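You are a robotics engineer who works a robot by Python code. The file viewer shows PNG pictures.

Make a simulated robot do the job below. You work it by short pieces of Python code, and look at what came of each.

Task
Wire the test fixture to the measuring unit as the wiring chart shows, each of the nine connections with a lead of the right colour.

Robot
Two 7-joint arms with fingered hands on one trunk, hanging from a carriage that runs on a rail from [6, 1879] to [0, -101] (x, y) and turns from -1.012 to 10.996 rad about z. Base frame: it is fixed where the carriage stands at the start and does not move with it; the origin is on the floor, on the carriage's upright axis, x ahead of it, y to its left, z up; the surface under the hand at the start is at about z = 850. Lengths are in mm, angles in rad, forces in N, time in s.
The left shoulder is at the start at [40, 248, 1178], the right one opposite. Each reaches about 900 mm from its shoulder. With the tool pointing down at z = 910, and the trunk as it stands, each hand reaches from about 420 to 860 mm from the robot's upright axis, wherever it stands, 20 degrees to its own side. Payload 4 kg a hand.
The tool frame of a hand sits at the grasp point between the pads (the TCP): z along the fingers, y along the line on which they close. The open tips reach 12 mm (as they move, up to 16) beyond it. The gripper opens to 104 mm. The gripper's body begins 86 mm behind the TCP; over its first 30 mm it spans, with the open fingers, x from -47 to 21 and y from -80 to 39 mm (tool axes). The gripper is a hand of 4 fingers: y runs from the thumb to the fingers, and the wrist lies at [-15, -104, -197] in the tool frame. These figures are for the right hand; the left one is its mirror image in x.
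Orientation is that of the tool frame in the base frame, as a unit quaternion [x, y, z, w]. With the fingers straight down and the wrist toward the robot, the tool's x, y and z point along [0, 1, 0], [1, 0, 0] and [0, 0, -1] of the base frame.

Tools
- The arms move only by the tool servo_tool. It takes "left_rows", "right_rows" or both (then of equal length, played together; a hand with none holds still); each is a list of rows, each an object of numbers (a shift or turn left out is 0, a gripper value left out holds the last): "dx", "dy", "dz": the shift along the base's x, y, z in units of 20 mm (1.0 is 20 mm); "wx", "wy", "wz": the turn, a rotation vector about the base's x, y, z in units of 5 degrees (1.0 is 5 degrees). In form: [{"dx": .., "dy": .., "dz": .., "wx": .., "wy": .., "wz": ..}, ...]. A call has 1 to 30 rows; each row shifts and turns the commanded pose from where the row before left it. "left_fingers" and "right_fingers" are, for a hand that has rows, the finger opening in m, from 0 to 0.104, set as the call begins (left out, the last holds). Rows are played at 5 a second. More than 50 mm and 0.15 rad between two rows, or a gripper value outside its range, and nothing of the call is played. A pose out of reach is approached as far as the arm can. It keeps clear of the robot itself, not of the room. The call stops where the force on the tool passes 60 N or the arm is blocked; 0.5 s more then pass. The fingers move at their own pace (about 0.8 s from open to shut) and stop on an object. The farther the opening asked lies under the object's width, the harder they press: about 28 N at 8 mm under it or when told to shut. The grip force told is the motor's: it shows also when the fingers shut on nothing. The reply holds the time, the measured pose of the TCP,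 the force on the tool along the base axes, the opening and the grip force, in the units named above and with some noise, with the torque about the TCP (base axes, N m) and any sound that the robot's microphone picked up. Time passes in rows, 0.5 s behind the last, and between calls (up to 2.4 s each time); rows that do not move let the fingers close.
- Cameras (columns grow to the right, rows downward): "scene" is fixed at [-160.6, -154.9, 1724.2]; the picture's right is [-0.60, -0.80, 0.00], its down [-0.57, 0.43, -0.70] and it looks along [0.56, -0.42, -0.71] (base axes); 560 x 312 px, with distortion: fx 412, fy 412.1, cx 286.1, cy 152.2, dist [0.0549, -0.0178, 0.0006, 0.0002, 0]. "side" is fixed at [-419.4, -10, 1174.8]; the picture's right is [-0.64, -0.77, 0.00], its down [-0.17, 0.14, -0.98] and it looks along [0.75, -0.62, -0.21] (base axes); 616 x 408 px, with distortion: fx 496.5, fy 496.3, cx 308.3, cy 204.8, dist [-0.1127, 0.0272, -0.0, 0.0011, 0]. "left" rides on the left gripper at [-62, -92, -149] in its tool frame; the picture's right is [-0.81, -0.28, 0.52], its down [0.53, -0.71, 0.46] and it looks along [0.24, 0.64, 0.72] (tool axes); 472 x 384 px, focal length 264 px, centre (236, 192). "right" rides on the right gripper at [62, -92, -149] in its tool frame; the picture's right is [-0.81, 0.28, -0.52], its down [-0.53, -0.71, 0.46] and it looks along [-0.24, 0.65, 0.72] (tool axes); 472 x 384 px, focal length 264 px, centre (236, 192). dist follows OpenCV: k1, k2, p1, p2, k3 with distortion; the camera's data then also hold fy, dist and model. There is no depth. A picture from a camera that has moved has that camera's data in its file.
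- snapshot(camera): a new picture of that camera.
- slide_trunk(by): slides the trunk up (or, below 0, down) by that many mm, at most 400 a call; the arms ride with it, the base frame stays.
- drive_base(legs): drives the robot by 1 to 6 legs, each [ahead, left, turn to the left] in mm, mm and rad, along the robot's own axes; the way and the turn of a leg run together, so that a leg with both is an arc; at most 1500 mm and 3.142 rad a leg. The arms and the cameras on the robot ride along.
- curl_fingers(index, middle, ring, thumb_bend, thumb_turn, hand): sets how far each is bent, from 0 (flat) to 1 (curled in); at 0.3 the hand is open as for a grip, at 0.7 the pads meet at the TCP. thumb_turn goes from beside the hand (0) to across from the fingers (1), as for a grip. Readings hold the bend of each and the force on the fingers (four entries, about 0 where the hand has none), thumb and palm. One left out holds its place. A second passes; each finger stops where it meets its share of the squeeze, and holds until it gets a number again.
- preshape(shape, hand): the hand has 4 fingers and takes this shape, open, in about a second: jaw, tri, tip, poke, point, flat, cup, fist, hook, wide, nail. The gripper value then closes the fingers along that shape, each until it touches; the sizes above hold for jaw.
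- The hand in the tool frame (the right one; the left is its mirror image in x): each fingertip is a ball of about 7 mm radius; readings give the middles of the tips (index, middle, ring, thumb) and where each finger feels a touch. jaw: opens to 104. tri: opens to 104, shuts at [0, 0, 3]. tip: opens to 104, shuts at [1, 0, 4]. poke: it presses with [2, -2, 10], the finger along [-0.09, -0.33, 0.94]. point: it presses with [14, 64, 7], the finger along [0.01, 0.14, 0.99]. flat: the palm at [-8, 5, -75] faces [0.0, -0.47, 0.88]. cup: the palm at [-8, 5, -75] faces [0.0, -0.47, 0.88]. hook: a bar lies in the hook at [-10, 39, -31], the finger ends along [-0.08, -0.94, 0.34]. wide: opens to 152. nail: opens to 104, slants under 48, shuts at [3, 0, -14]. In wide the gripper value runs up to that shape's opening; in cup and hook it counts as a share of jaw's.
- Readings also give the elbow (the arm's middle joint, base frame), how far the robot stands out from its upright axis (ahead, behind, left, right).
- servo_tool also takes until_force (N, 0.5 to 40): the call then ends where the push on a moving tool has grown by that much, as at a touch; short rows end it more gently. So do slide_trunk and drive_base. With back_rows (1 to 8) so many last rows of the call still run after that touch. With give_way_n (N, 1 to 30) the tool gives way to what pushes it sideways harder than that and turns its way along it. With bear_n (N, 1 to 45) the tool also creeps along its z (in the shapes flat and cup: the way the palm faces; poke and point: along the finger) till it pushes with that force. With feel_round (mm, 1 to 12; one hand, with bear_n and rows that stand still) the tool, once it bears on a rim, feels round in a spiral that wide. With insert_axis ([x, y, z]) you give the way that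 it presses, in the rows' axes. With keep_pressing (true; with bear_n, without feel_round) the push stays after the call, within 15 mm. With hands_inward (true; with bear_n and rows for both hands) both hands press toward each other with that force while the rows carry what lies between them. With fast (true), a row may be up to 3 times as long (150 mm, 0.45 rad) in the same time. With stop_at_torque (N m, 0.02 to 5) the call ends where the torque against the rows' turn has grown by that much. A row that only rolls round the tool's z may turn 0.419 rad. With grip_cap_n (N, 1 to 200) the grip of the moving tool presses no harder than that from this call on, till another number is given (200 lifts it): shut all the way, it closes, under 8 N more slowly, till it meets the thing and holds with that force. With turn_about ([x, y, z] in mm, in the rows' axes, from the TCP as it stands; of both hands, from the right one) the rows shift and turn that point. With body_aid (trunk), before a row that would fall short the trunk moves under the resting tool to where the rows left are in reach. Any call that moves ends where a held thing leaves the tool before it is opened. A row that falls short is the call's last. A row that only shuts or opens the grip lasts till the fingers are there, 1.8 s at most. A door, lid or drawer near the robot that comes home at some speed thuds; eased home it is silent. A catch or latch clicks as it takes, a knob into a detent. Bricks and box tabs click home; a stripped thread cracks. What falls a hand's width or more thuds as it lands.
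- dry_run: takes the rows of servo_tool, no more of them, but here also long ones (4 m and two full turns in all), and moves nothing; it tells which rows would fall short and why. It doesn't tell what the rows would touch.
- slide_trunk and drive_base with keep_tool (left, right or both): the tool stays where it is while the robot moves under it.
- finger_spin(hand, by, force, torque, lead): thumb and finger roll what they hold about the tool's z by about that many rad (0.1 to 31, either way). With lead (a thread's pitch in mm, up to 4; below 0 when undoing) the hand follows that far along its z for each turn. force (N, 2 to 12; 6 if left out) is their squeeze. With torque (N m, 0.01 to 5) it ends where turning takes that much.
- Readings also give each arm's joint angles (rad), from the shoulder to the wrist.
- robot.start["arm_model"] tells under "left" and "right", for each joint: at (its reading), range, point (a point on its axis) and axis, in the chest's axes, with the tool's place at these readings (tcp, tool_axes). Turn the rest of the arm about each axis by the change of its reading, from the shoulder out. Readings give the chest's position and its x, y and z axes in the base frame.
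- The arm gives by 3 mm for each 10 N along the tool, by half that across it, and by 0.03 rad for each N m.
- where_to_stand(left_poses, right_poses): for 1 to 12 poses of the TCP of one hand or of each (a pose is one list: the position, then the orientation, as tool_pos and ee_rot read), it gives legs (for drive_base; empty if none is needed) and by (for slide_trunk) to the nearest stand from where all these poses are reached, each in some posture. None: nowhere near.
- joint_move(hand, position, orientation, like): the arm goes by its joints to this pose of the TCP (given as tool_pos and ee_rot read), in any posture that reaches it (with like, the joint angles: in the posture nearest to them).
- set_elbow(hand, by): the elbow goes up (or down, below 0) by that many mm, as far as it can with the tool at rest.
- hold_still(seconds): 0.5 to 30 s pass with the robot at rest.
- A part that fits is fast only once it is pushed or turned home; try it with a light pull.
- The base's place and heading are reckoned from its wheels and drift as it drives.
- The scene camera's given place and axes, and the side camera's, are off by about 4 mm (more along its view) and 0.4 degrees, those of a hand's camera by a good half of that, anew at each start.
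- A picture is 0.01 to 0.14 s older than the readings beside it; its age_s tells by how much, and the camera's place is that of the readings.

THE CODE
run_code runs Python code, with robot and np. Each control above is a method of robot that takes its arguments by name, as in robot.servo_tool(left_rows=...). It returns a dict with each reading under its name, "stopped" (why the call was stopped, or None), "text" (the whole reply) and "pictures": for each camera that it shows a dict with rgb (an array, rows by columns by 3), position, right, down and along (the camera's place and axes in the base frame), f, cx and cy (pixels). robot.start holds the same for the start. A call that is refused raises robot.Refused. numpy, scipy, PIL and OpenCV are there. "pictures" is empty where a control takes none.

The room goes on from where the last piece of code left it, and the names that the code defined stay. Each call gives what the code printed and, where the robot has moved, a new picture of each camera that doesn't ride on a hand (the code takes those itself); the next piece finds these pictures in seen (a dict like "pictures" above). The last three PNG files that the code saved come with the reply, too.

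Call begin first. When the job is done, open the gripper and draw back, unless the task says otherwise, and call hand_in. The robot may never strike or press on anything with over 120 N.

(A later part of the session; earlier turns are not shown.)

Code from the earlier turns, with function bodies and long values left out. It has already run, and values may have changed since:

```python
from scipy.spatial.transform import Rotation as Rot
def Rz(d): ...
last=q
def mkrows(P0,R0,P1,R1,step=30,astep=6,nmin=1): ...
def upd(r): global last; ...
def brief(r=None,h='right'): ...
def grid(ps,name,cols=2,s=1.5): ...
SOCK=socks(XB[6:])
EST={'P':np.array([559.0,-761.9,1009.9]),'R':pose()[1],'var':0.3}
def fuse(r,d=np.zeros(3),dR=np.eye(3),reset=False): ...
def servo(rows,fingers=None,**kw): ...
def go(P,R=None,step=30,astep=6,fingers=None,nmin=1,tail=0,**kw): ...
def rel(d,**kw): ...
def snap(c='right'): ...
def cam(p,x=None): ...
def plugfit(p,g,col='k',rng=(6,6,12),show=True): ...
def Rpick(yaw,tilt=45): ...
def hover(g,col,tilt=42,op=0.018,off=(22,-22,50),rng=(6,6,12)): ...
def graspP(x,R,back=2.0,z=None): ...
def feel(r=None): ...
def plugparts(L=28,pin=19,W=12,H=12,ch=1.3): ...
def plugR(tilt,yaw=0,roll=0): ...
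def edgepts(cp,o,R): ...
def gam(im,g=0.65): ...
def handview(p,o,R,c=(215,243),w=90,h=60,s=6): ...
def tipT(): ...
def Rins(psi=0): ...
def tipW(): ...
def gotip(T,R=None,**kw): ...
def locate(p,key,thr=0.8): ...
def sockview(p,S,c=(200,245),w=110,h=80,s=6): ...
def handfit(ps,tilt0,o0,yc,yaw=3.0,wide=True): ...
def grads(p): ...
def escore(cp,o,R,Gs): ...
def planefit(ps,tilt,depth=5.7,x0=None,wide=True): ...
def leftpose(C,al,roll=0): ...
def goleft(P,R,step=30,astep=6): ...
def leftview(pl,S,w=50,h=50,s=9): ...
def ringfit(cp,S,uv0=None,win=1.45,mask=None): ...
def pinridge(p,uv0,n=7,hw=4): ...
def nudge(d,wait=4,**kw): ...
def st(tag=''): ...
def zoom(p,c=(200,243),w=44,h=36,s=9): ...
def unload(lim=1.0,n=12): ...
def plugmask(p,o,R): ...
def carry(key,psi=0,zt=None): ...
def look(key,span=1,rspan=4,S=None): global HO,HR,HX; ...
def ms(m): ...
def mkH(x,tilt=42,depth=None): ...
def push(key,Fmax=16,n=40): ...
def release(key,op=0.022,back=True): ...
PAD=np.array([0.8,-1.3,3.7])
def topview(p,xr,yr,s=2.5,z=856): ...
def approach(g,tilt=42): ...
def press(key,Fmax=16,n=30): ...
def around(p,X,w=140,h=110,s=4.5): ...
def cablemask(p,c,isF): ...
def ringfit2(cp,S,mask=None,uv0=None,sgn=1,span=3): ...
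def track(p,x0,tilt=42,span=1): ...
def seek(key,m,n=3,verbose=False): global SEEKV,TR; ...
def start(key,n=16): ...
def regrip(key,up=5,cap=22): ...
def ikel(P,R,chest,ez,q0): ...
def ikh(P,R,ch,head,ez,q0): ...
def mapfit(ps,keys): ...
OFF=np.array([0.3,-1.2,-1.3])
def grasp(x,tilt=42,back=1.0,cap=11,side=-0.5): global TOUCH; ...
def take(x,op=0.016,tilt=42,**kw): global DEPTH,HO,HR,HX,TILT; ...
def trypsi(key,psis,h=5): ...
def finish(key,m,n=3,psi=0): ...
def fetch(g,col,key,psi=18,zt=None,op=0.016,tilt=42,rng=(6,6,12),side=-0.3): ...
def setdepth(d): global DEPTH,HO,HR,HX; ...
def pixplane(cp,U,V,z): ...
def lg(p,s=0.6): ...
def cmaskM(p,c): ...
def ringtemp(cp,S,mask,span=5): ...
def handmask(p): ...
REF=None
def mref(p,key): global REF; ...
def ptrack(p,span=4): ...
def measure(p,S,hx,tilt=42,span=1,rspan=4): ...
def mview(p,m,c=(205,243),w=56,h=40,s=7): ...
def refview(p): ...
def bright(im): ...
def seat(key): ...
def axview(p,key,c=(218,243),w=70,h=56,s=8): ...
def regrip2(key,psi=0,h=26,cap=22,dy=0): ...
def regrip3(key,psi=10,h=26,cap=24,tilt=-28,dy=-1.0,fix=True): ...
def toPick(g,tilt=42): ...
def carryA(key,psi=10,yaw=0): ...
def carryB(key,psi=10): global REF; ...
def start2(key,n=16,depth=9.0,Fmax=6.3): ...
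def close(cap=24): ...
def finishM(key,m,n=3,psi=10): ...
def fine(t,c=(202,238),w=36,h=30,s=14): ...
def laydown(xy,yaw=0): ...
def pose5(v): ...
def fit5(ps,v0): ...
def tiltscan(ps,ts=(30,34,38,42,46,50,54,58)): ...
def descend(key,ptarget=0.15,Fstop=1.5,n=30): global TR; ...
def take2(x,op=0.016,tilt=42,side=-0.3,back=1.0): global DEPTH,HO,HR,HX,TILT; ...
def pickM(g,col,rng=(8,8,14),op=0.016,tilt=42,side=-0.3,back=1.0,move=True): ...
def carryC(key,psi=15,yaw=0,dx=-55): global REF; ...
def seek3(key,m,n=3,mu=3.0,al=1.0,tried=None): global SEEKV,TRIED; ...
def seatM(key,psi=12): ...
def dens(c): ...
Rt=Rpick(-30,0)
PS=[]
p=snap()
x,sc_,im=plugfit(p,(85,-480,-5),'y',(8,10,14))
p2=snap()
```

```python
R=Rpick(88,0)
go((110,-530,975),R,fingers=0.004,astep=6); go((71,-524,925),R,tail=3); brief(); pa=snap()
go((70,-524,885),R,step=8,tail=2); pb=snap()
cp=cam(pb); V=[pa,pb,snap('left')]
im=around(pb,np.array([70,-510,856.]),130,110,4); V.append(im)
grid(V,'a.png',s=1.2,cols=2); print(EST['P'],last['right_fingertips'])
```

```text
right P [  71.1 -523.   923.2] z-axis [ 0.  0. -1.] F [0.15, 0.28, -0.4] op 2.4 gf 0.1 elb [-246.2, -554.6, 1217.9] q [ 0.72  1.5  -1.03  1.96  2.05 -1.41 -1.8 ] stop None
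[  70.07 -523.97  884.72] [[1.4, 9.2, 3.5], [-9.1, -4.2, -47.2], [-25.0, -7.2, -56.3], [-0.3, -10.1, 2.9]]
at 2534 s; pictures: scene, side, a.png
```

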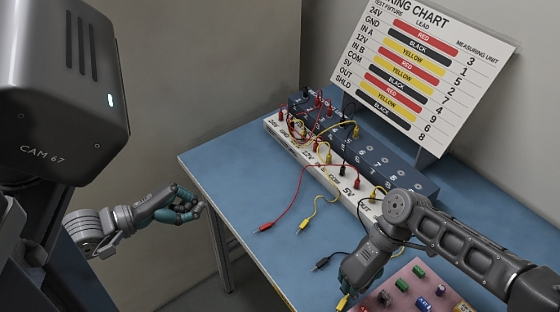

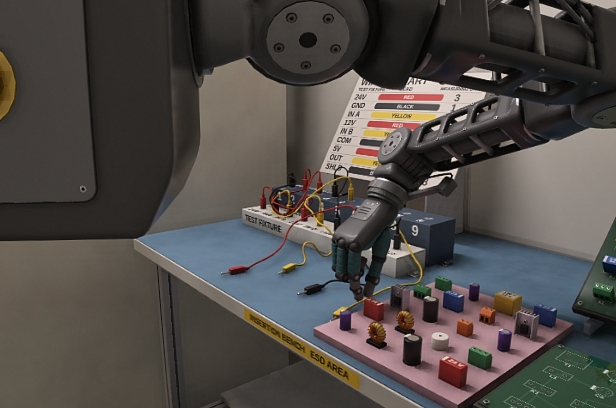

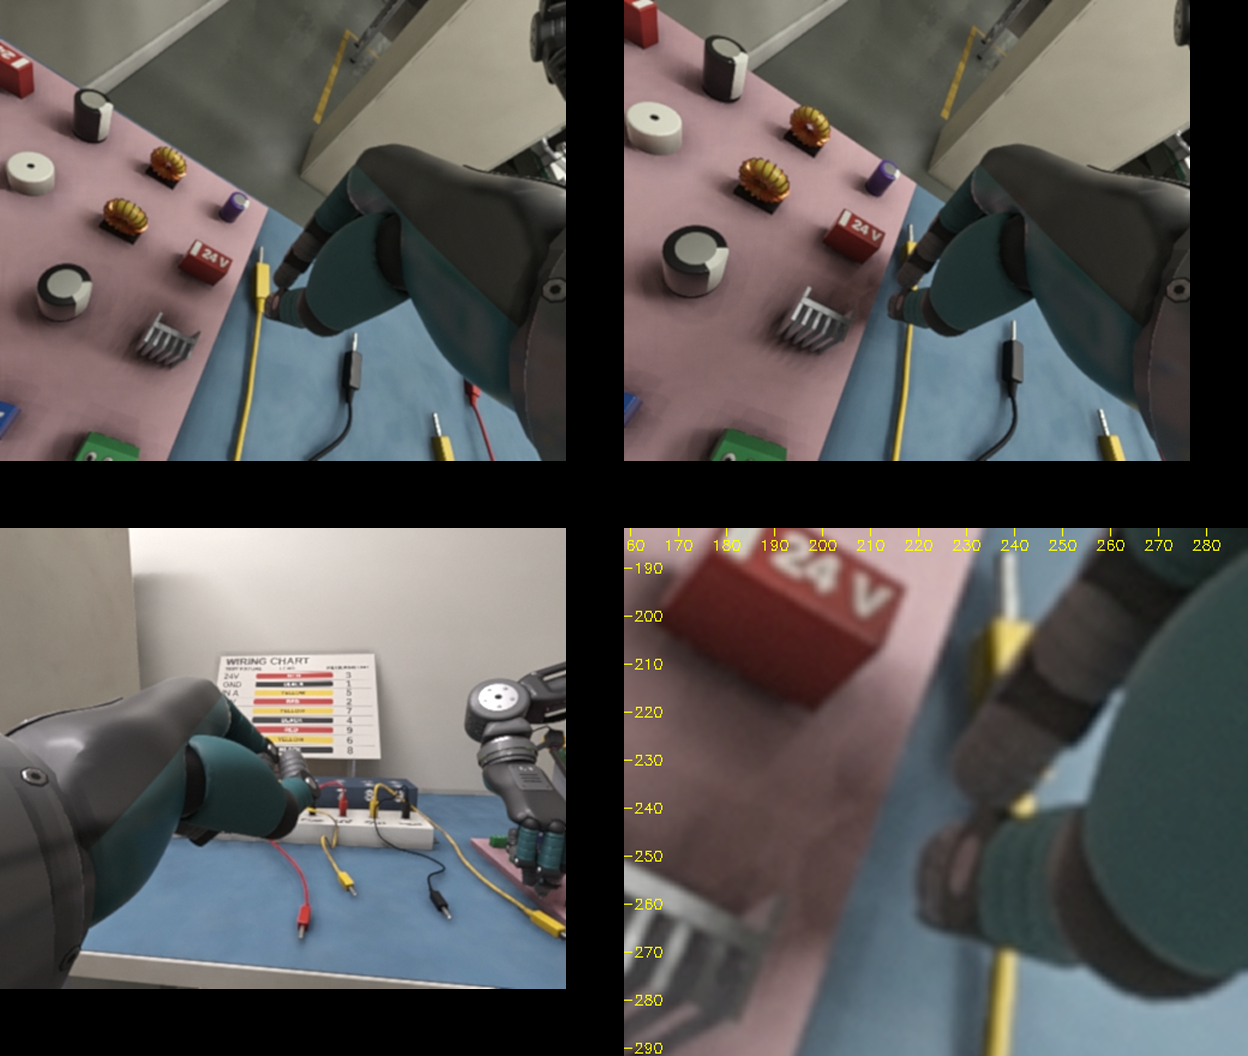

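```python
R=EST['R'].copy()
go((71,-526,870),R,step=4,until_force=2)
r=servo(mkrows(EST['P'],EST['R'],np.array([71,-526,859.0]),R,0.7),until_force=2); st('low'); feel(); servo([{}]*3)
for i in range(3):
    if last['right_mean force'][2]<0.6: break
    nudge((0,0,0.5),wait=3)
z=EST['P'][2]; print(z)
r=servo(mkrows(EST['P'],EST['R'],np.array([135,-516,z]),R,3.0),until_force=4); st('swept'); print(r['stopped'])
rel((-4,0,0),step=3); rel((0,0,40),step=8); go((160,-540,950),Rpick(50,15),tail=3); p=snap(); brief()
grid([p,topview(p,(30,220),(-600,-420),2.5)],'a.png',s=1.5,cols=2)
```

```text
low F None gf 0.1 [1.4, 9.2, 3.5] [-0.3, -10.1, 2.9] [70.2, -525.8, 861.9]
  ff [0.2, 0.0, 0.1, 0.0, 0.2, 0.0] tips [1.4, 9.2, 3.5] [-0.3, -10.1, 2.9] touch None tq [0.04, 0.0, -0.04] bend [0.67, 0.93, 0.95, 0.69, 1.0] {}
861.9
swept F None gf 0.1 [1.4, 9.2, 3.5] [0.0, -10.9, 3.4] [121.6, -518.9, 863.5]
stopped in row 20 (right hand): the force on the tool changed by as much as was asked; the commanded pose now lies on the row's line, as far along as the tool got
right P [ 158.8 -539.8  948.5] z-axis [-0.2   0.17 -0.96] F [0.07, -0.14, -0.22] op 5.9 gf 0.0 elb [-193.1, -571.7, 1173.7] q [ 0.8   1.27 -0.96  1.74  2.04 -1.39 -1.07] stop None
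at 2547 s; pictures: scene, side, a.png
```

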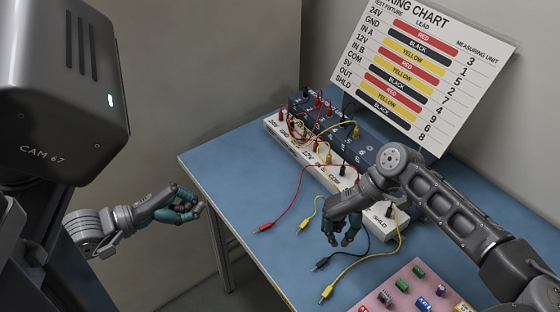

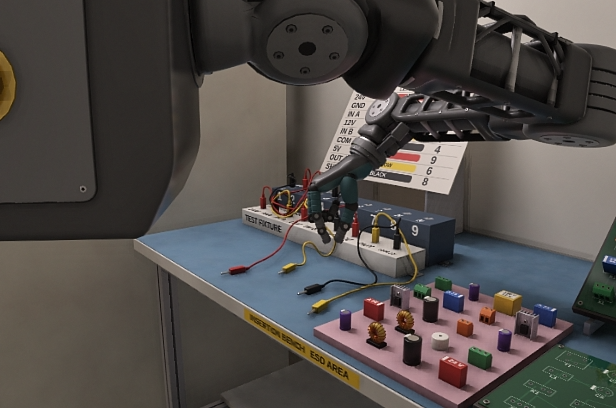

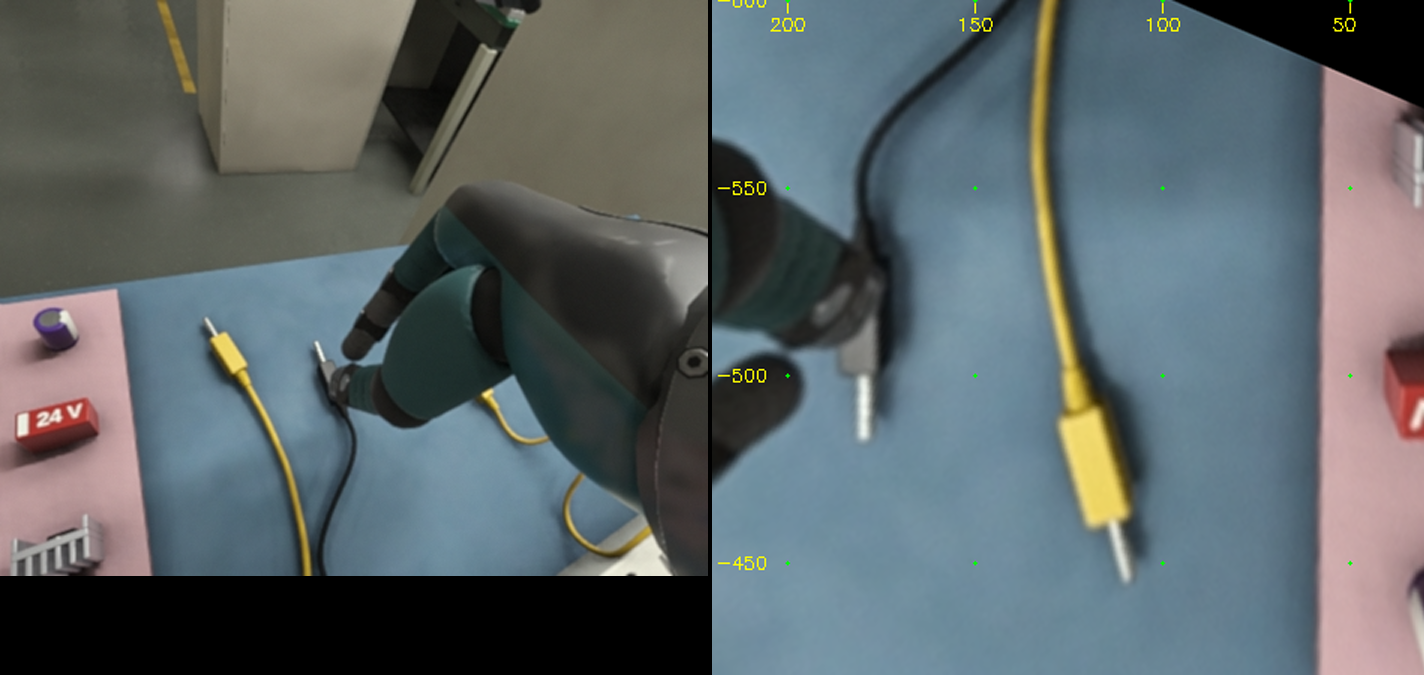

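```python
key=('M',5); g=(118,-476,15)
go((140,-510,950),Rpick(15,35),fingers=0.016)
V,held,x=pickM(g,'y',rng=(6,6,10),move=False); print(held)
if held:
    P=EST['P'].copy()
    go((P[0]+10,P[1]-15,950),Rpick(8,25),step=20,astep=5)
    go((230,-580,1015),Rpick(0,-5),step=18,astep=5)
    go((350,-660,1035),Rins(10),step=18,astep=5,tail=3); feel(); brief()
    grid([snap(),snap('left')],'b.png',s=1.5,cols=2)
grid(V,'a.png',s=0.8,cols=4)
```

```text
right P [ 144.3 -491.8  908.5] z-axis [-0.17  0.65 -0.75] F [0.49, -0.34, -0.08] op 14.5 gf 0.0 elb [-230.4, -559.2, 1179.9] q [ 0.58  1.37 -1.01  1.75  2.35 -1.06 -0.7 ] stop None
plug [ 117.03 -479.86   15.19] 1049
touch [ 118.7 -483.8  861.4] [0.7, -0.4, 1.4] [None, None, None, [-5.4, -18.1, 11.9]]
grip 6.1 10.6 [-0.15, -0.04, 0.11]
  ff [10.6, 0.0, 0.0, 0.1, 10.6, 0.0] tips [1.7, 9.6, 4.1] [0.7, -12.4, 3.3] touch [[1.4, 6.3, 3.8], None, None, [1.4, -6.1, 3.1]] tq [-0.01, 0.0, 0.03] bend [0.67, 1.0, 1.0, 0.67, 1.0] {}
  planefit [-1.52  4.87 -0.45] score 0.627 tip [25.01 -1.25 30.32]
DEPTH 5.8
True
  ff [10.9, 0.1, 0.0, 0.0, 10.9, 0.1] tips [1.7, 9.6, 4.1] [1.1, -10.6, 2.3] touch [[1.8, 5.7, 3.4], None, None, [0.9, -6.0, 3.2]] tq [-0.03, 0.01, -0.01] bend [0.67, 1.0, 1.0, 0.67, 1.0] {}
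right P [ 350.6 -660.6 1034.6] z-axis [ 0.13 -0.73 -0.67] F [0.19, 0.07, 0.02] op 6.1 gf 10.5 elb [-125.8, -570.9, 1147.5] q [ 0.89  1.04 -0.96  1.92  0.5  -1.   -0.11] stop None
at 2567 s; pictures: scene, side, b.png, a.png
```

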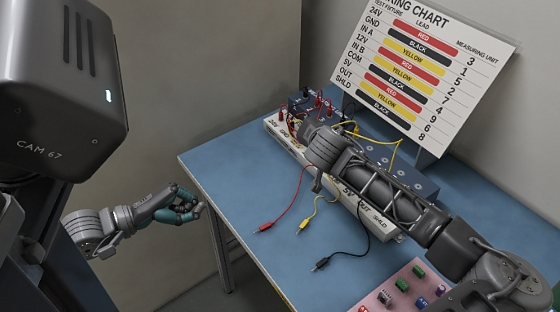

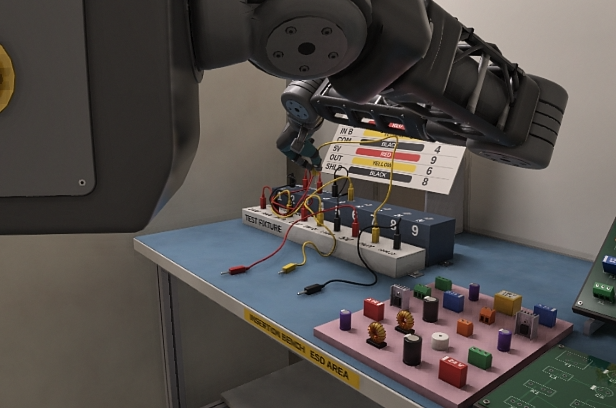

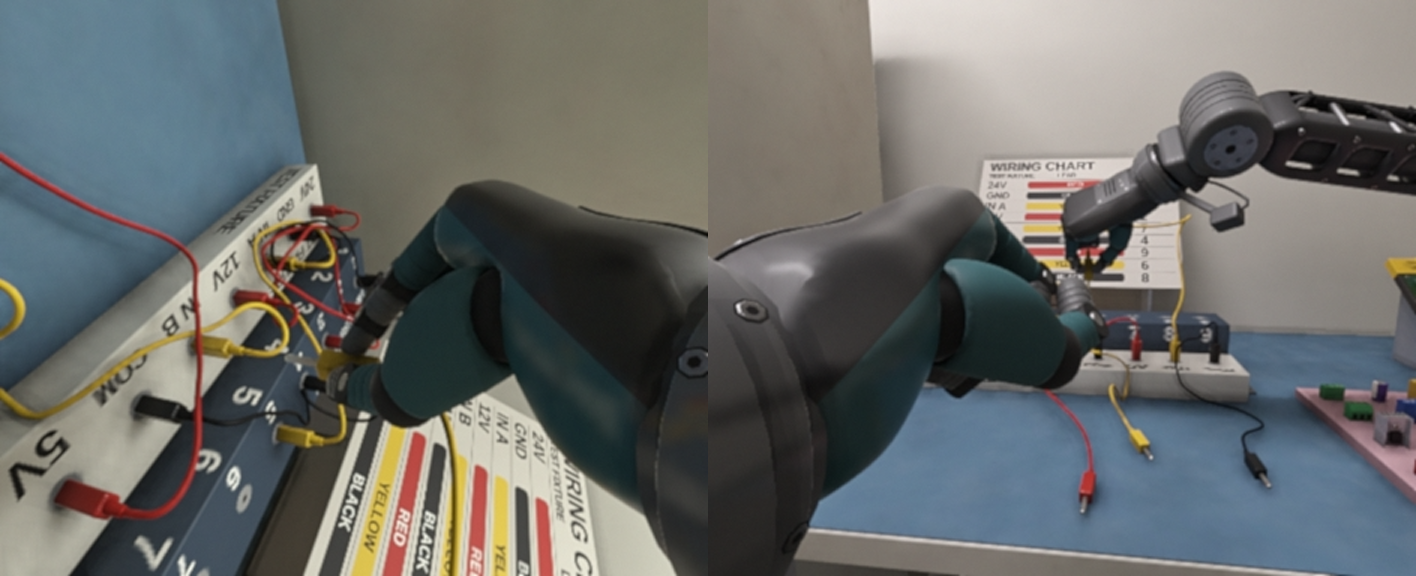

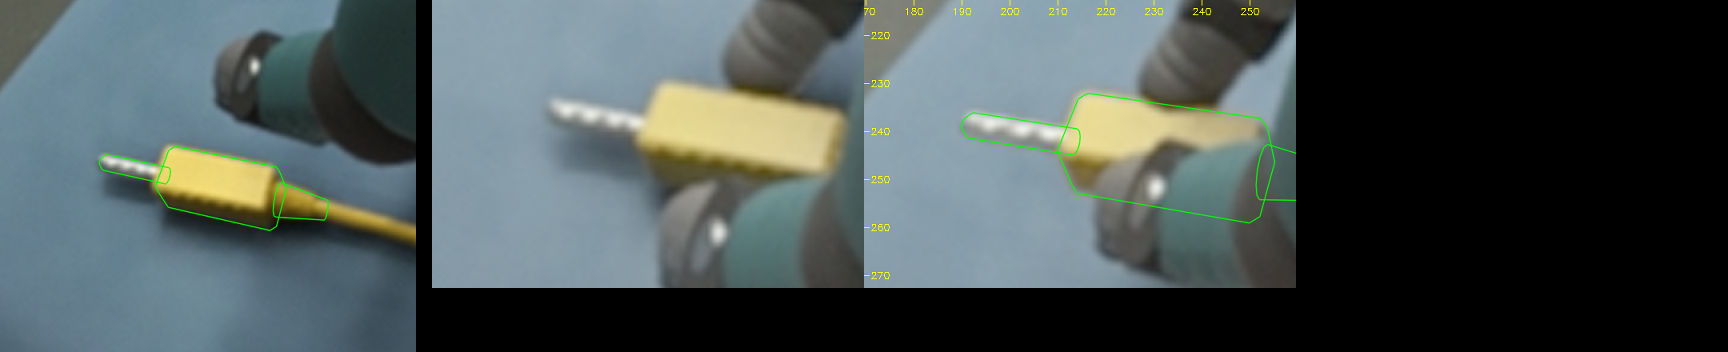

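```python
go((335,-720,1035),Rins(12),step=14); m=carryB(key,psi=12)
grid([mview(m['p'],m,c=(200,243),w=80,h=60,s=6),m['p'],snap('left')],'a.png',s=1.2,cols=3)
```

```text
right P [ 334.9 -804.3  986.4] z-axis [ 0.14 -0.73 -0.67] F [-0.06, -0.07, -0.35] op 6.1 gf 11.0 elb [-124.2, -571.2, 1149.1] q [ 0.91  1.04 -0.97  1.47  0.79 -0.62 -0.52] stop None
  ff [10.8, 0.0, 0.0, 0.1, 10.9, 0.0] tips [1.7, 9.6, 4.1] [1.1, -10.6, 2.3] touch [[1.5, 6.4, 4.7], None, None, [0.6, -6.3, 2.5]] tq [0.0, 0.01, 0.01] bend [0.67, 1.0, 1.0, 0.67, 1.0] {}
ref 984 ncc 0.98 [ 0.9 -1.2  0. ] 3754
perp 0.01 along -1.6 h 14.5 cal 27.1 q 0.43 e 1.00 F [-0.1, -0.1, -0.4] hx [-1.9, 5.7, -1.3]
at 2574 s; pictures: scene, side, a.png
```

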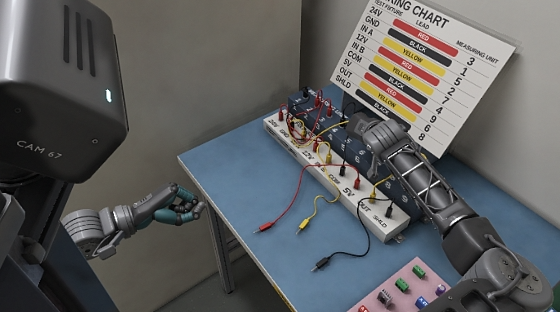

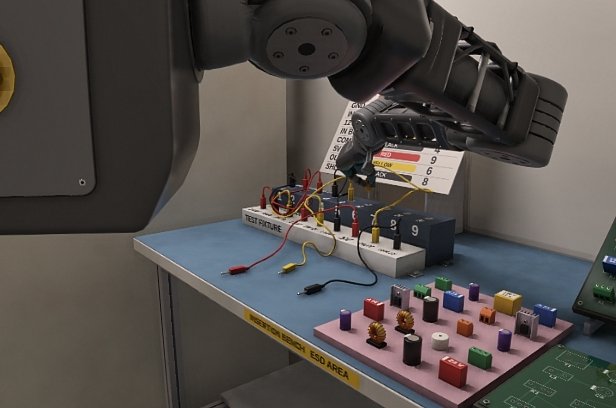

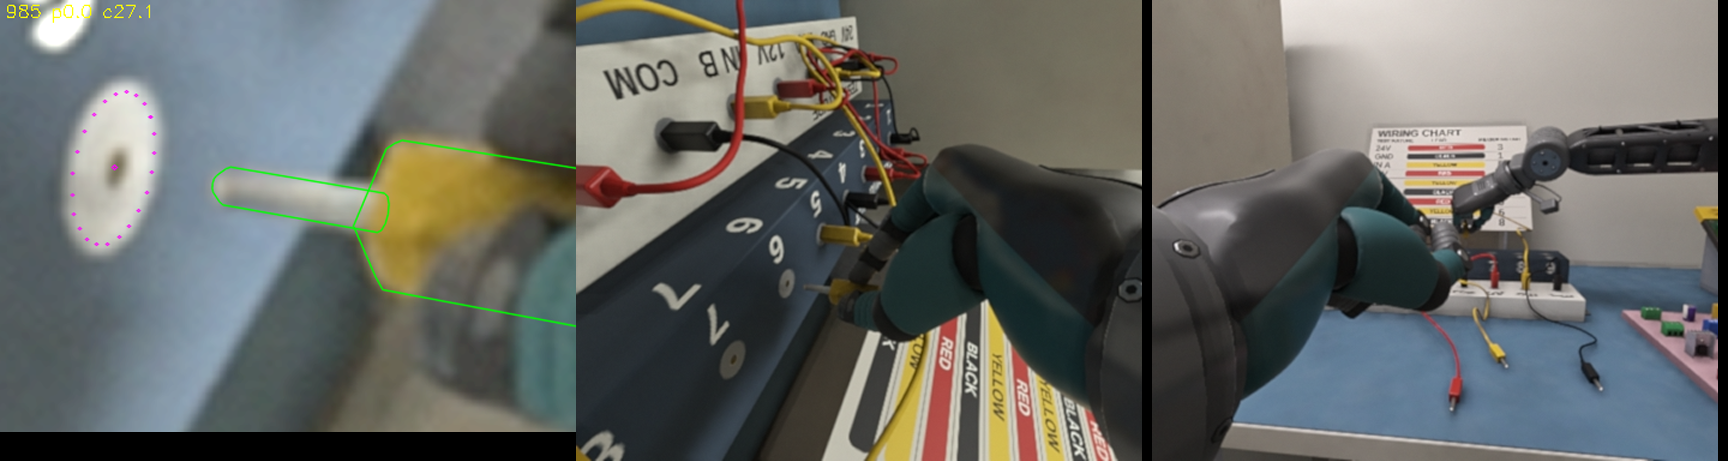

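```python
ok=seek3(key,m,n=3,mu=1.6,al=0.2); V=list(SEEKV)
if ok: ok,W=seatM(key); V+=W
grid(V,'a.png',s=0.9,cols=4); print(ok)
```

```text
-0.3/11.4/-0.7/-0.0 -0.2/9.6/-0.7/-0.1 0.1/8.9/-0.8/-0.1 1.0/6.1/-1.3/-0.1 1.1/8.5/1.0/0.2 -0.1/8.4/1.2/-0.2 -0.0/6.3/0.0/-0.4 -1.5/3.8/-2.0/-0.4 -0.4/3.2/-2.4/0.1 0.4/3.0/-0.6/0.1 0.5/1.0/-1.7/-0.2 -0.5/1.3/-0.3/-0.2 0.5/0.8/-0.8/-0.3 0.0/-1.1/-2.2/-0.3 -0.0/-0.1/-0.9/-0.1 -0.0/-3.4/-2.1/-0.0 -0.1/-3.4/-0.8/-0.2 -0.2/-3.2/0.5/-0.2 0.0/-5.6/-0.6/0.5
IN []
start 1:1.4(-0.0,0.4) 1:2.3(-0.0,-0.2) 2:3.5(0.2,0.6) 2:3.6(0.1,0.3) 4:2.8(-0.2,0.4) 3:2.6(0.1,0.1) 3:2.4(-0.4,-0.0) 5:2.5(-0.4,0.5) 6:2.4(0.0,0.7) 6:4.2(-0.9,1.4) 7:5.9(-1.1,1.6) 9:6.2(-1.2,1.4) 8:7.0(-1.6,1.9)
 F [-1.6, 1.89, 7.03] gf 11.4 [0.6, 10.3, 3.8] [0.3, -11.3, 3.0] [336.5, -806.2, 959.1]
unloaded F [-0.61, 0.14, 0.06] gf 11.1 [0.6, 10.3, 3.8] [1.0, -11.6, 2.4] [335.7, -805.4, 960.1]
regrip F [0.05, -0.19, 0.07] gf 24.5 [0.8, 8.3, 4.2] [-0.4, -11.2, 2.9] [337.1, -811.1, 964.7]
  ff [21.8, 0.0, 0.0, 0.0, 21.5, 0.0] tips [0.8, 8.3, 4.2] [-0.4, -11.2, 2.9] touch [[1.0, 5.1, 3.8], None, None, [-0.1, -6.2, 2.9]] tq [-0.01, -0.01, 0.01] bend [0.68, 1.0, 1.0, 0.67, 1.0] {}
press 0:1.2 2:2.2 2:3.8 0:5.1 1:6.3 1:7.6 2:8.9 3:9.8 3:9.6 6:8.4 6:9.0 7:10.1 7:11.8 7:13.6 8:15.2 8:16.4
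end F [-1.97, 0.21, 16.45] gf 24.0 [0.8, 8.3, 4.2] [0.1, -10.8, 1.7] [338.0, -812.2, 956.9]
True
at 2629 s; pictures: scene, side, a.png
```

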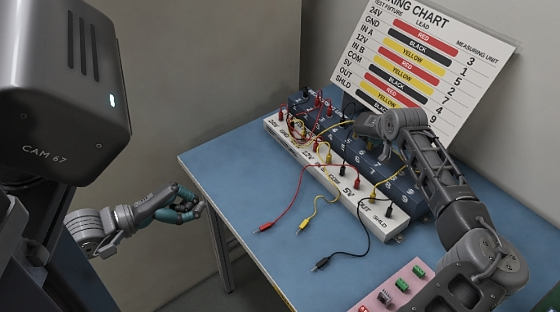

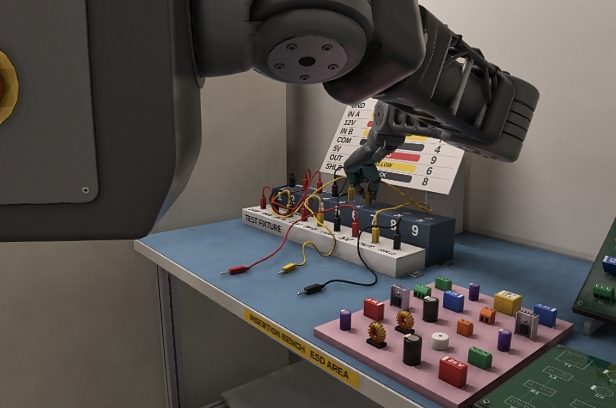

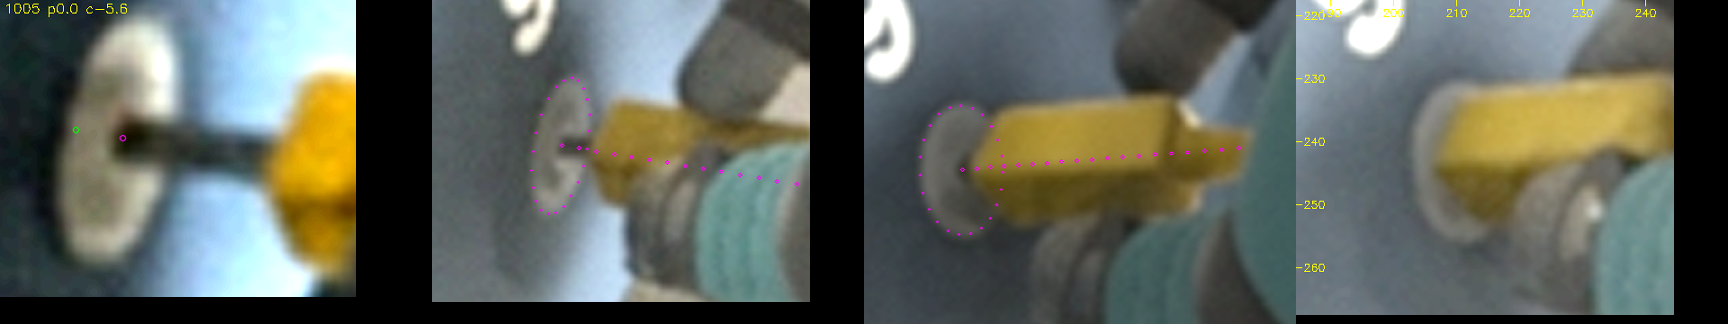

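```python
V=release(key); brief()
PS=[snap()]
go((240,-740,1075),Rpick(0,-20),tail=3); PS.append(snap())
go((170,-740,1075),Rpick(20,-40),tail=3); PS.append(snap()); brief()
grid(PS+[snap('left')],'a.png',s=1.6,cols=2)
```

```text
unloaded F [2.9, -3.97, 0.45] gf 24.1 [1.1, 10.1, 3.9] [1.6, -10.6, 1.7] [335.4, -810.1, 958.7]
back F None gf 0.0 [0.0, 18.3, 3.7] [1.0, -19.0, 3.2] [322.5, -759.8, 1035.5]
right P [ 322.5 -759.8 1035.5] z-axis [ 0.1  -0.46 -0.88] F [0.3, 0.1, 0.6] op 23.7 gf 0.0 elb [-124.0, -581.3, 1179.8] q [ 1.07  1.08 -0.96  1.49  1.27 -0.92 -0.63] stop None
right P [ 170.7 -741.7 1075.8] z-axis [ 0.22 -0.61 -0.76] F [-0.3, -0.05, 0.18] op 23.7 gf 0.1 elb [-294.3, -533.3, 1268.8] q [ 0.89  1.71 -0.97  1.97  1.54 -0.56 -0.86] stop None
at 2646 s; pictures: scene, side, a.png
```

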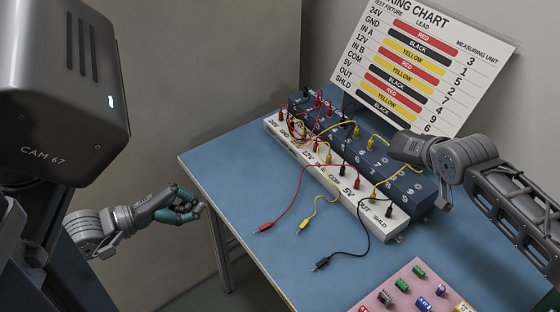

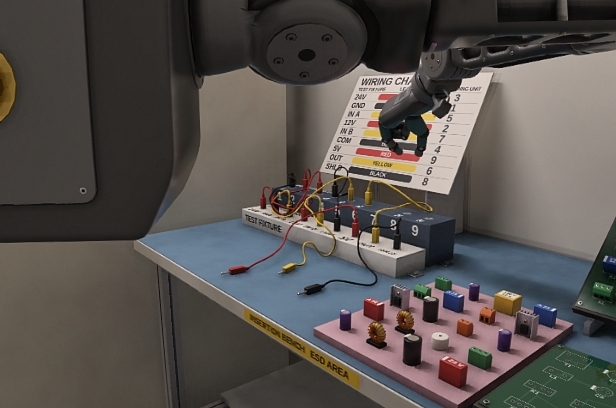

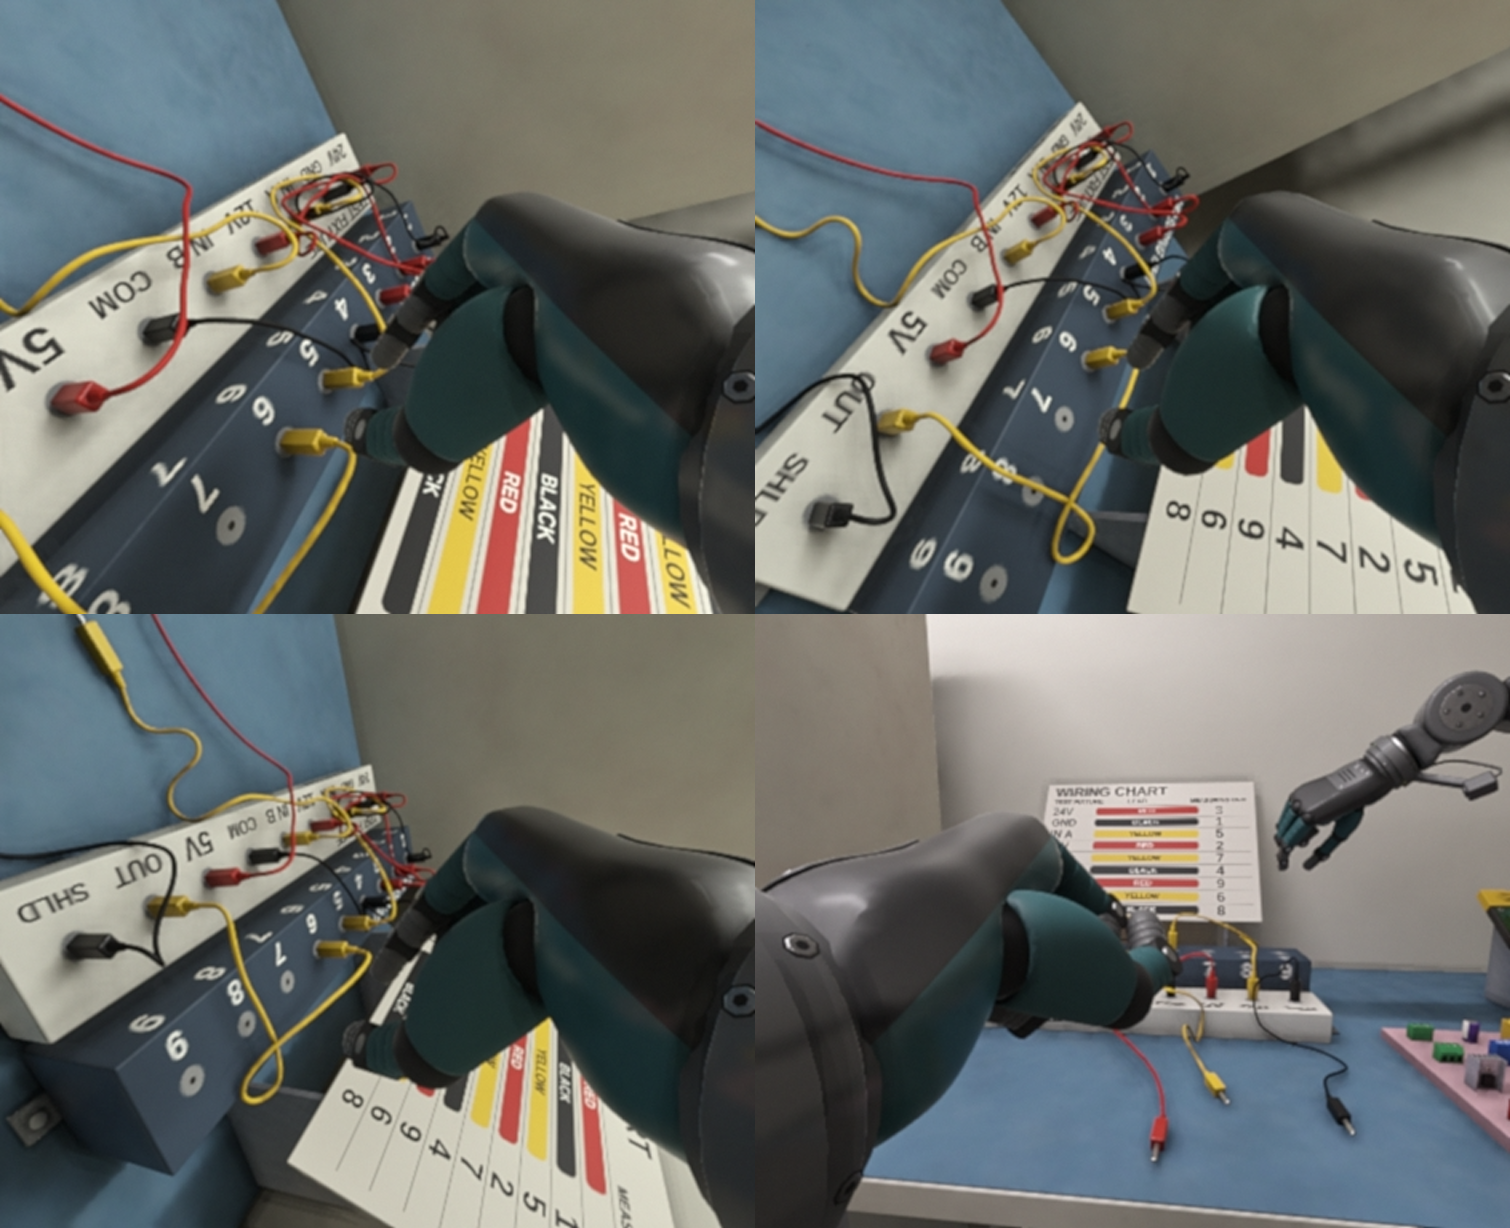

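```python
key=('M',6); g=(287,-545,15)
V,held,x=pickM(g,'y',rng=(8,8,14)); print(held)
if held:
    m=carryC(key,yaw=x[2],dx=-20,psi=12); V+=[mview(m['p'],m,c=(200,243),w=80,h=60,s=6)]
    grid([m['p'],snap('left')],'b.png',s=1.4,cols=2)
grid(V,'a.png',s=0.8,cols=4)
```

```text
right P [ 314.3 -559.5  905.1] z-axis [-0.17  0.65 -0.74] F [-0.01, -0.07, -0.05] op 14.8 gf 0.1 elb [-50.7, -554.3, 1107.5] q [ 0.92  0.78 -1.    1.03  2.1  -1.36 -0.63] stop None
plug [ 287.45 -548.62   16.8 ] 1050
touch [ 289.1 -552.6  861.6] [-0.3, -0.2, 0.7] [None, None, None, [-6.2, -17.5, 12.1]]
grip 4.9 5.2 [-0.02, 0.08, 0.81]
 regrab 0 4.8 4.9 [0.23, 0.12, 1.14]
 regrab 1 9.2 10.5 [0.03, -0.01, 0.14]
  ff [9.9, 0.0, 0.0, 0.0, 10.0, 0.0] tips [0.9, 10.3, 4.2] [-0.6, -11.0, 3.4] touch [[0.7, 5.8, 3.1], None, None, [-0.3, -6.1, 2.7]] tq [0.03, 0.02, 0.05] bend [0.67, 1.0, 1.0, 0.67, 1.0] {}
  planefit [-0.99  1.56  3.5 ] score 0.683 tip [22.5  -3.06 28.06]
DEPTH 5.8
True
right P [ 278.1 -803.7  982.3] z-axis [ 0.2  -0.72 -0.67] F [-0.17, 0.42, -0.01] op 9.1 gf 11.2 elb [-187.9, -570.4, 1180.1] q [ 0.89  1.26 -1.07  1.62  0.8  -0.45 -0.36] stop None
  ff [10.0, 0.0, 0.0, 0.0, 10.0, 0.1] tips [0.9, 10.3, 4.2] [-0.6, -11.0, 3.4] touch [[1.3, 5.8, 2.7], None, None, [-0.3, -6.5, 3.3]] tq [-0.01, 0.04, 0.01] bend [0.67, 1.0, 1.0, 0.67, 1.0] {}
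ref 1018 ncc 0.99 [ 0.9 -2.3  0. ] 3481
perp 0.89 along -2.6 h 14.5 cal 30.1 q 0.46 e 1.00 F [-0.2, 0.4, -0.0] hx [-1.6, 2.0, 2.7]
at 2677 s; pictures: scene, side, b.png, a.png
```

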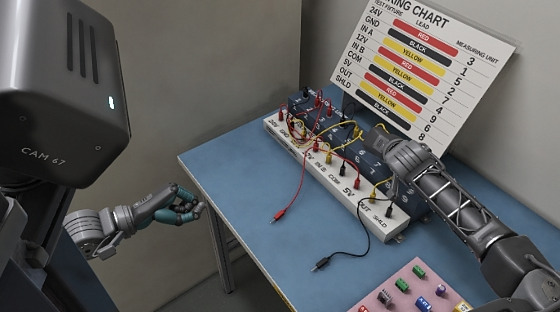

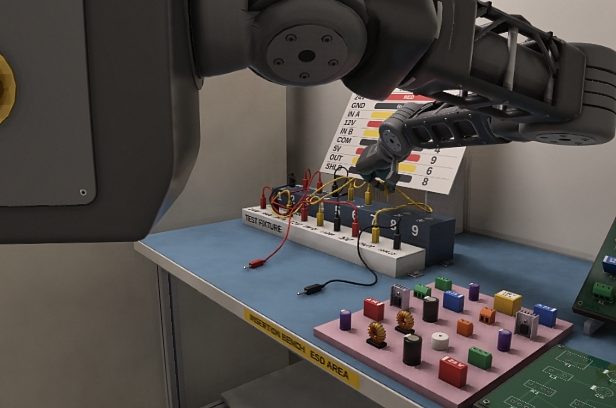

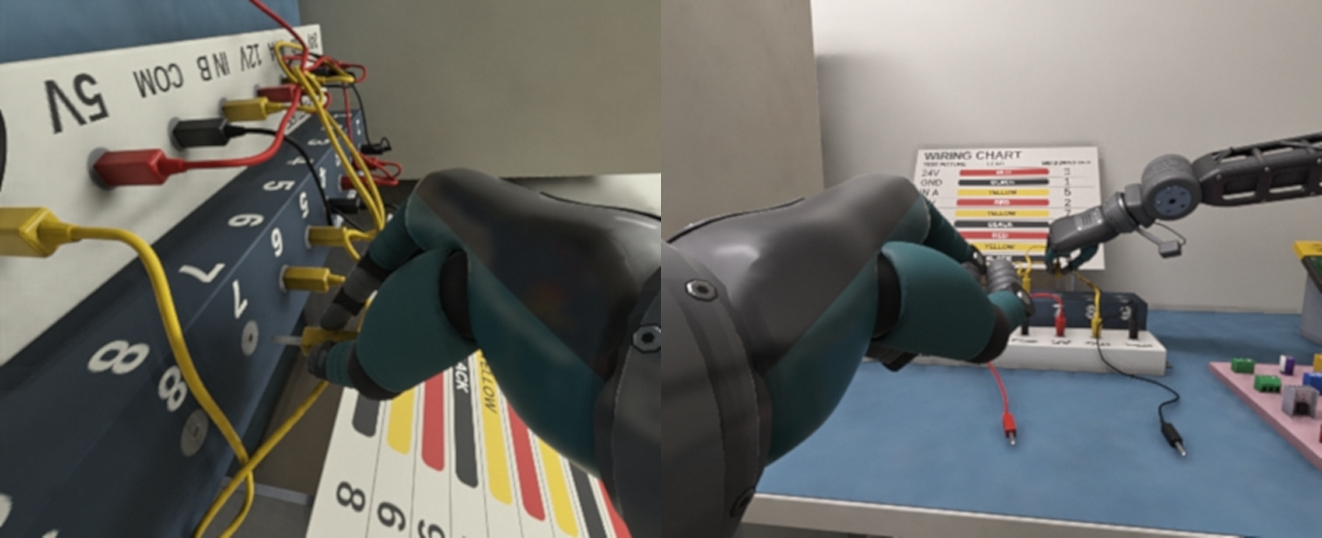

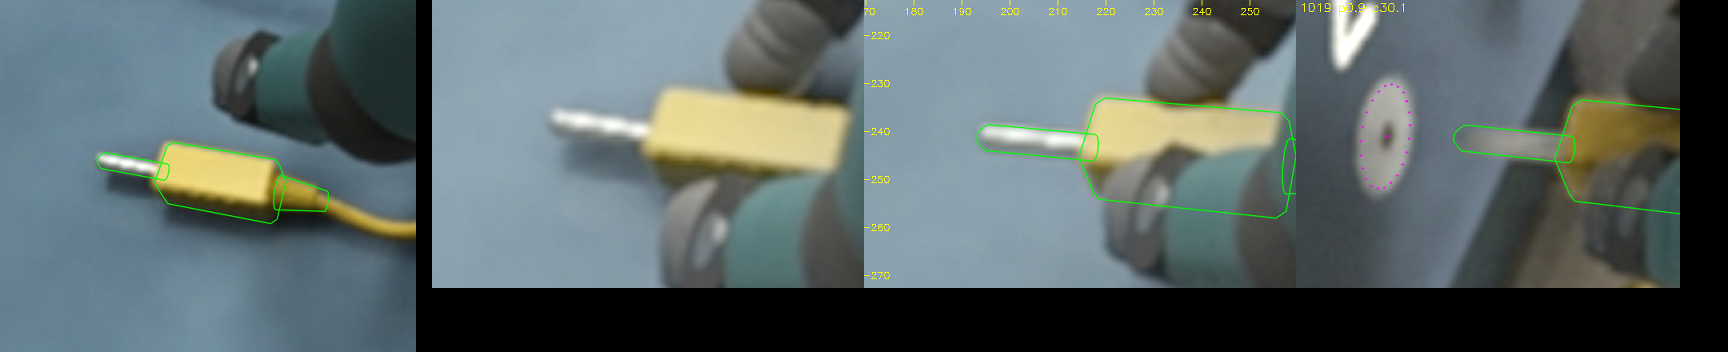

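```python
ok=seek3(key,m,n=3,mu=1.5,al=0.0); V=list(SEEKV)
if ok: ok,W=seatM(key); V+=W
grid(V,'a.png',s=0.9,cols=4); print(ok)
```

```text
-0.2/10.8/-0.9/-0.1 0.1/8.8/-1.1/-0.1 0.2/8.9/0.4/-0.5 0.1/8.9/1.7/-0.3 -0.3/3.6/-0.6/-0.1 -0.1/2.0/-2.0/-0.2 -0.1/2.1/-0.4/-0.3 0.8/1.2/-1.1/-0.3 0.8/1.3/-1.0/-0.1 -0.6/0.1/-0.9/-0.4 0.1/-0.2/-1.6/0.1 0.1/-0.1/-0.1/-0.1 0.1/-3.9/-1.6/0.1 -0.0/-5.5/-1.4/0.0
IN []
start 1:-0.0(0.5,-0.2) 2:0.9(-0.2,-0.1) 5:1.4(0.6,0.2) 5:1.9(0.1,0.0) 6:3.0(0.2,0.6) 5:3.4(0.4,0.8) 5:3.5(-0.9,0.6) 8:2.6(-0.1,0.1) 8:2.5(0.4,0.7) 9:2.6(-0.1,0.3) 10:2.6(-0.3,0.1)
 F [-0.28, 0.15, 2.6] gf 10.9 [1.8, 10.9, 4.1] [0.3, -10.5, 3.3] [278.6, -805.4, 958.1]
unloaded F [-0.48, 0.2, 1.57] gf 11.2 [1.8, 10.9, 4.1] [0.5, -9.9, 3.3] [278.5, -805.4, 958.3]
regrip F [1.24, 0.86, 0.11] gf 24.3 [1.4, 8.7, 3.7] [-0.7, -10.9, 2.3] [281.1, -811.8, 965.6]
  ff [24.3, 0.0, 0.1, 0.0, 23.1, 0.1] tips [1.4, 8.7, 3.7] [-2.0, -10.7, 2.2] touch [[1.0, 5.3, 4.7], None, None, [-0.6, -7.4, 3.1]] tq [0.06, -0.06, -0.02] bend [0.67, 1.0, 1.0, 0.67, 1.0] {}
pinch skewed None
press 0:-0.3 -1:1.0 -1:3.2 0:4.7 0:6.3 0:7.3 0:8.9 1:10.5 1:12.0 2:13.4 3:14.1 3:15.2
end F [-1.11, 1.54, 15.16] gf 24.4 [1.5, 8.7, 4.2] [-4.7, -10.3, 1.9] [282.9, -810.2, 961.6]
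True
at 2724 s; pictures: scene, side, a.png
```

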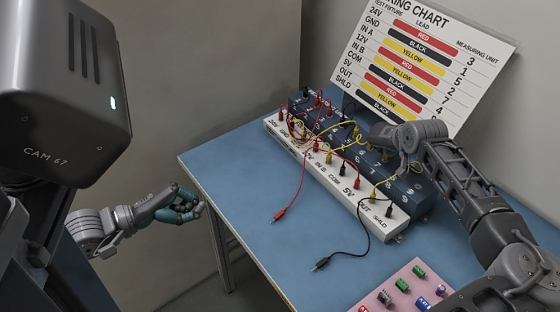

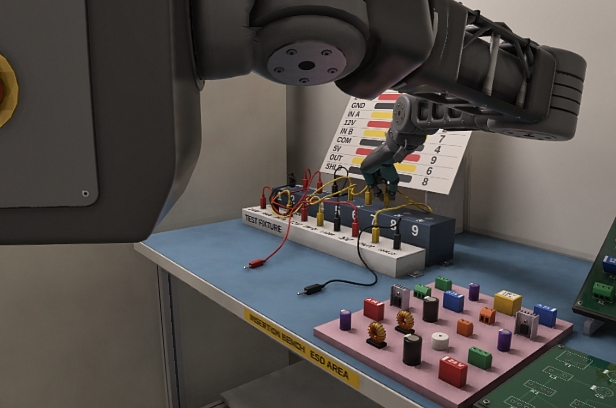

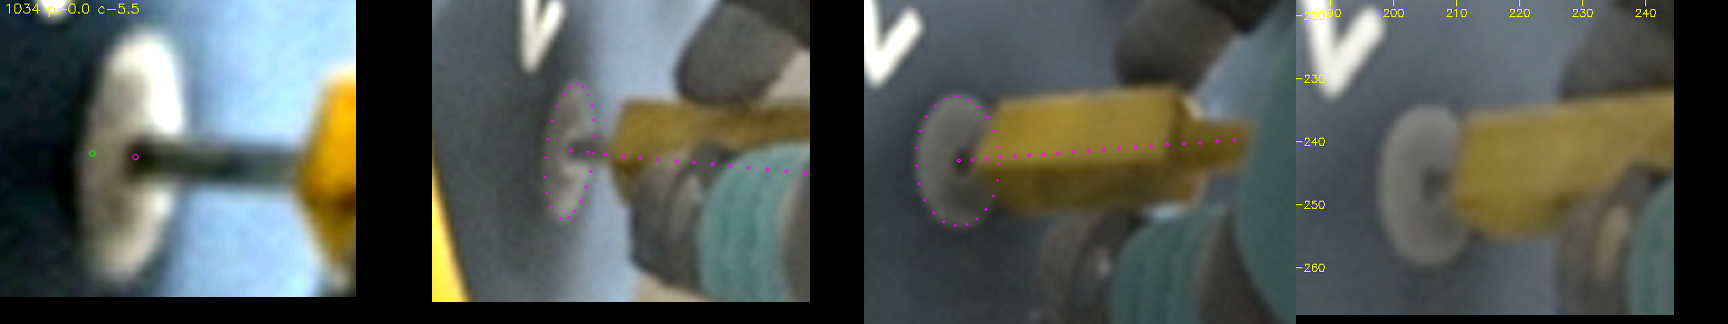

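```python
def press2(key,Fmax=16.5,n=26,lim=1.2):
    z0=last['right_tool_pos'][2]; out=[]; ls=np.zeros(2); snapd=False; zp=z0
    for i in range(n):
        F=np.array(last['right_mean force']); lat=np.clip(F[:2]*0.25,-0.4,0.4)*(np.abs(F[:2])>1.2)*(np.abs(ls)<lim); ls+=lat
        nudge((lat[0],lat[1],-1.2),wait=3); z=last['right_tool_pos'][2]; Fz=last['right_mean force'][2]; tp=last['right_fingertips']
        out.append('%.0f:%.1f'%(z0-z,Fz))
        if Fz>Fmax: break
        if abs(tp[0][0]-tp[3][0])>7 or last['stopped']: print('pinch skewed',last['stopped']); break
        if z<SOCK[key][2]+15: print('low'); break
    print('press',' '.join(out)); st('end')
    return bright(zoom(snap(),c=(215,243),w=60,h=50,s=7))
def regrip4(key,psi=12,h=27,cap=26,tilt=-20,dx=-1.2,dy=-1.2):
    if last['right_finger_force']>1: unload(2.0)
    servo([{}]*5,fingers=0.019); R=Rpick(psi,tilt); S0=REF['Sr'] if key[0]=='M' and REF['key']==key else SOCK[key]+OFF
    go(S0+Rz(psi)@np.array([dx,dy,h])-R@PAD,R,step=3,astep=3,tail=3); im=bright(zoom(snap(),c=(220,243),w=70,h=50,s=7))
    servo([{}]*7,fingers=0.0,grip_cap_n=cap); st('regrip'); feel(); return im
V=[regrip4(key),press2(key)]; grid(V,'a.png',s=1.1,cols=3)
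```

```text
unloaded F [0.48, -1.92, 0.32] gf 24.1 [1.5, 8.7, 4.2] [-3.9, -10.9, 2.8] [282.2, -808.5, 963.0]
regrip F [0.84, 0.61, 0.6] gf 25.9 [1.4, 10.2, 4.4] [-0.3, -9.2, 2.6] [280.0, -812.6, 959.8]
  ff [26.5, 0.0, 0.0, 0.1, 25.5, 0.0] tips [1.4, 10.2, 4.4] [-0.3, -9.2, 2.6] touch [[-0.6, 6.9, 4.5], None, None, [1.1, -4.7, 2.5]] tq [0.05, -0.03, 0.03] bend [0.66, 1.0, 1.0, 0.68, 1.0] {}
press 0:3.4 1:4.8 2:6.2 2:8.0 1:9.9 1:11.3 2:11.4 3:12.9 3:14.2 6:10.2 6:11.1 6:12.4 6:14.2 6:16.7
end F [-1.73, 4.6, 16.66] gf 25.8 [1.4, 10.2, 4.4] [-0.3, -9.2, 2.6] [280.8, -812.1, 953.4]
at 2747 s; pictures: scene, side, a.png
```

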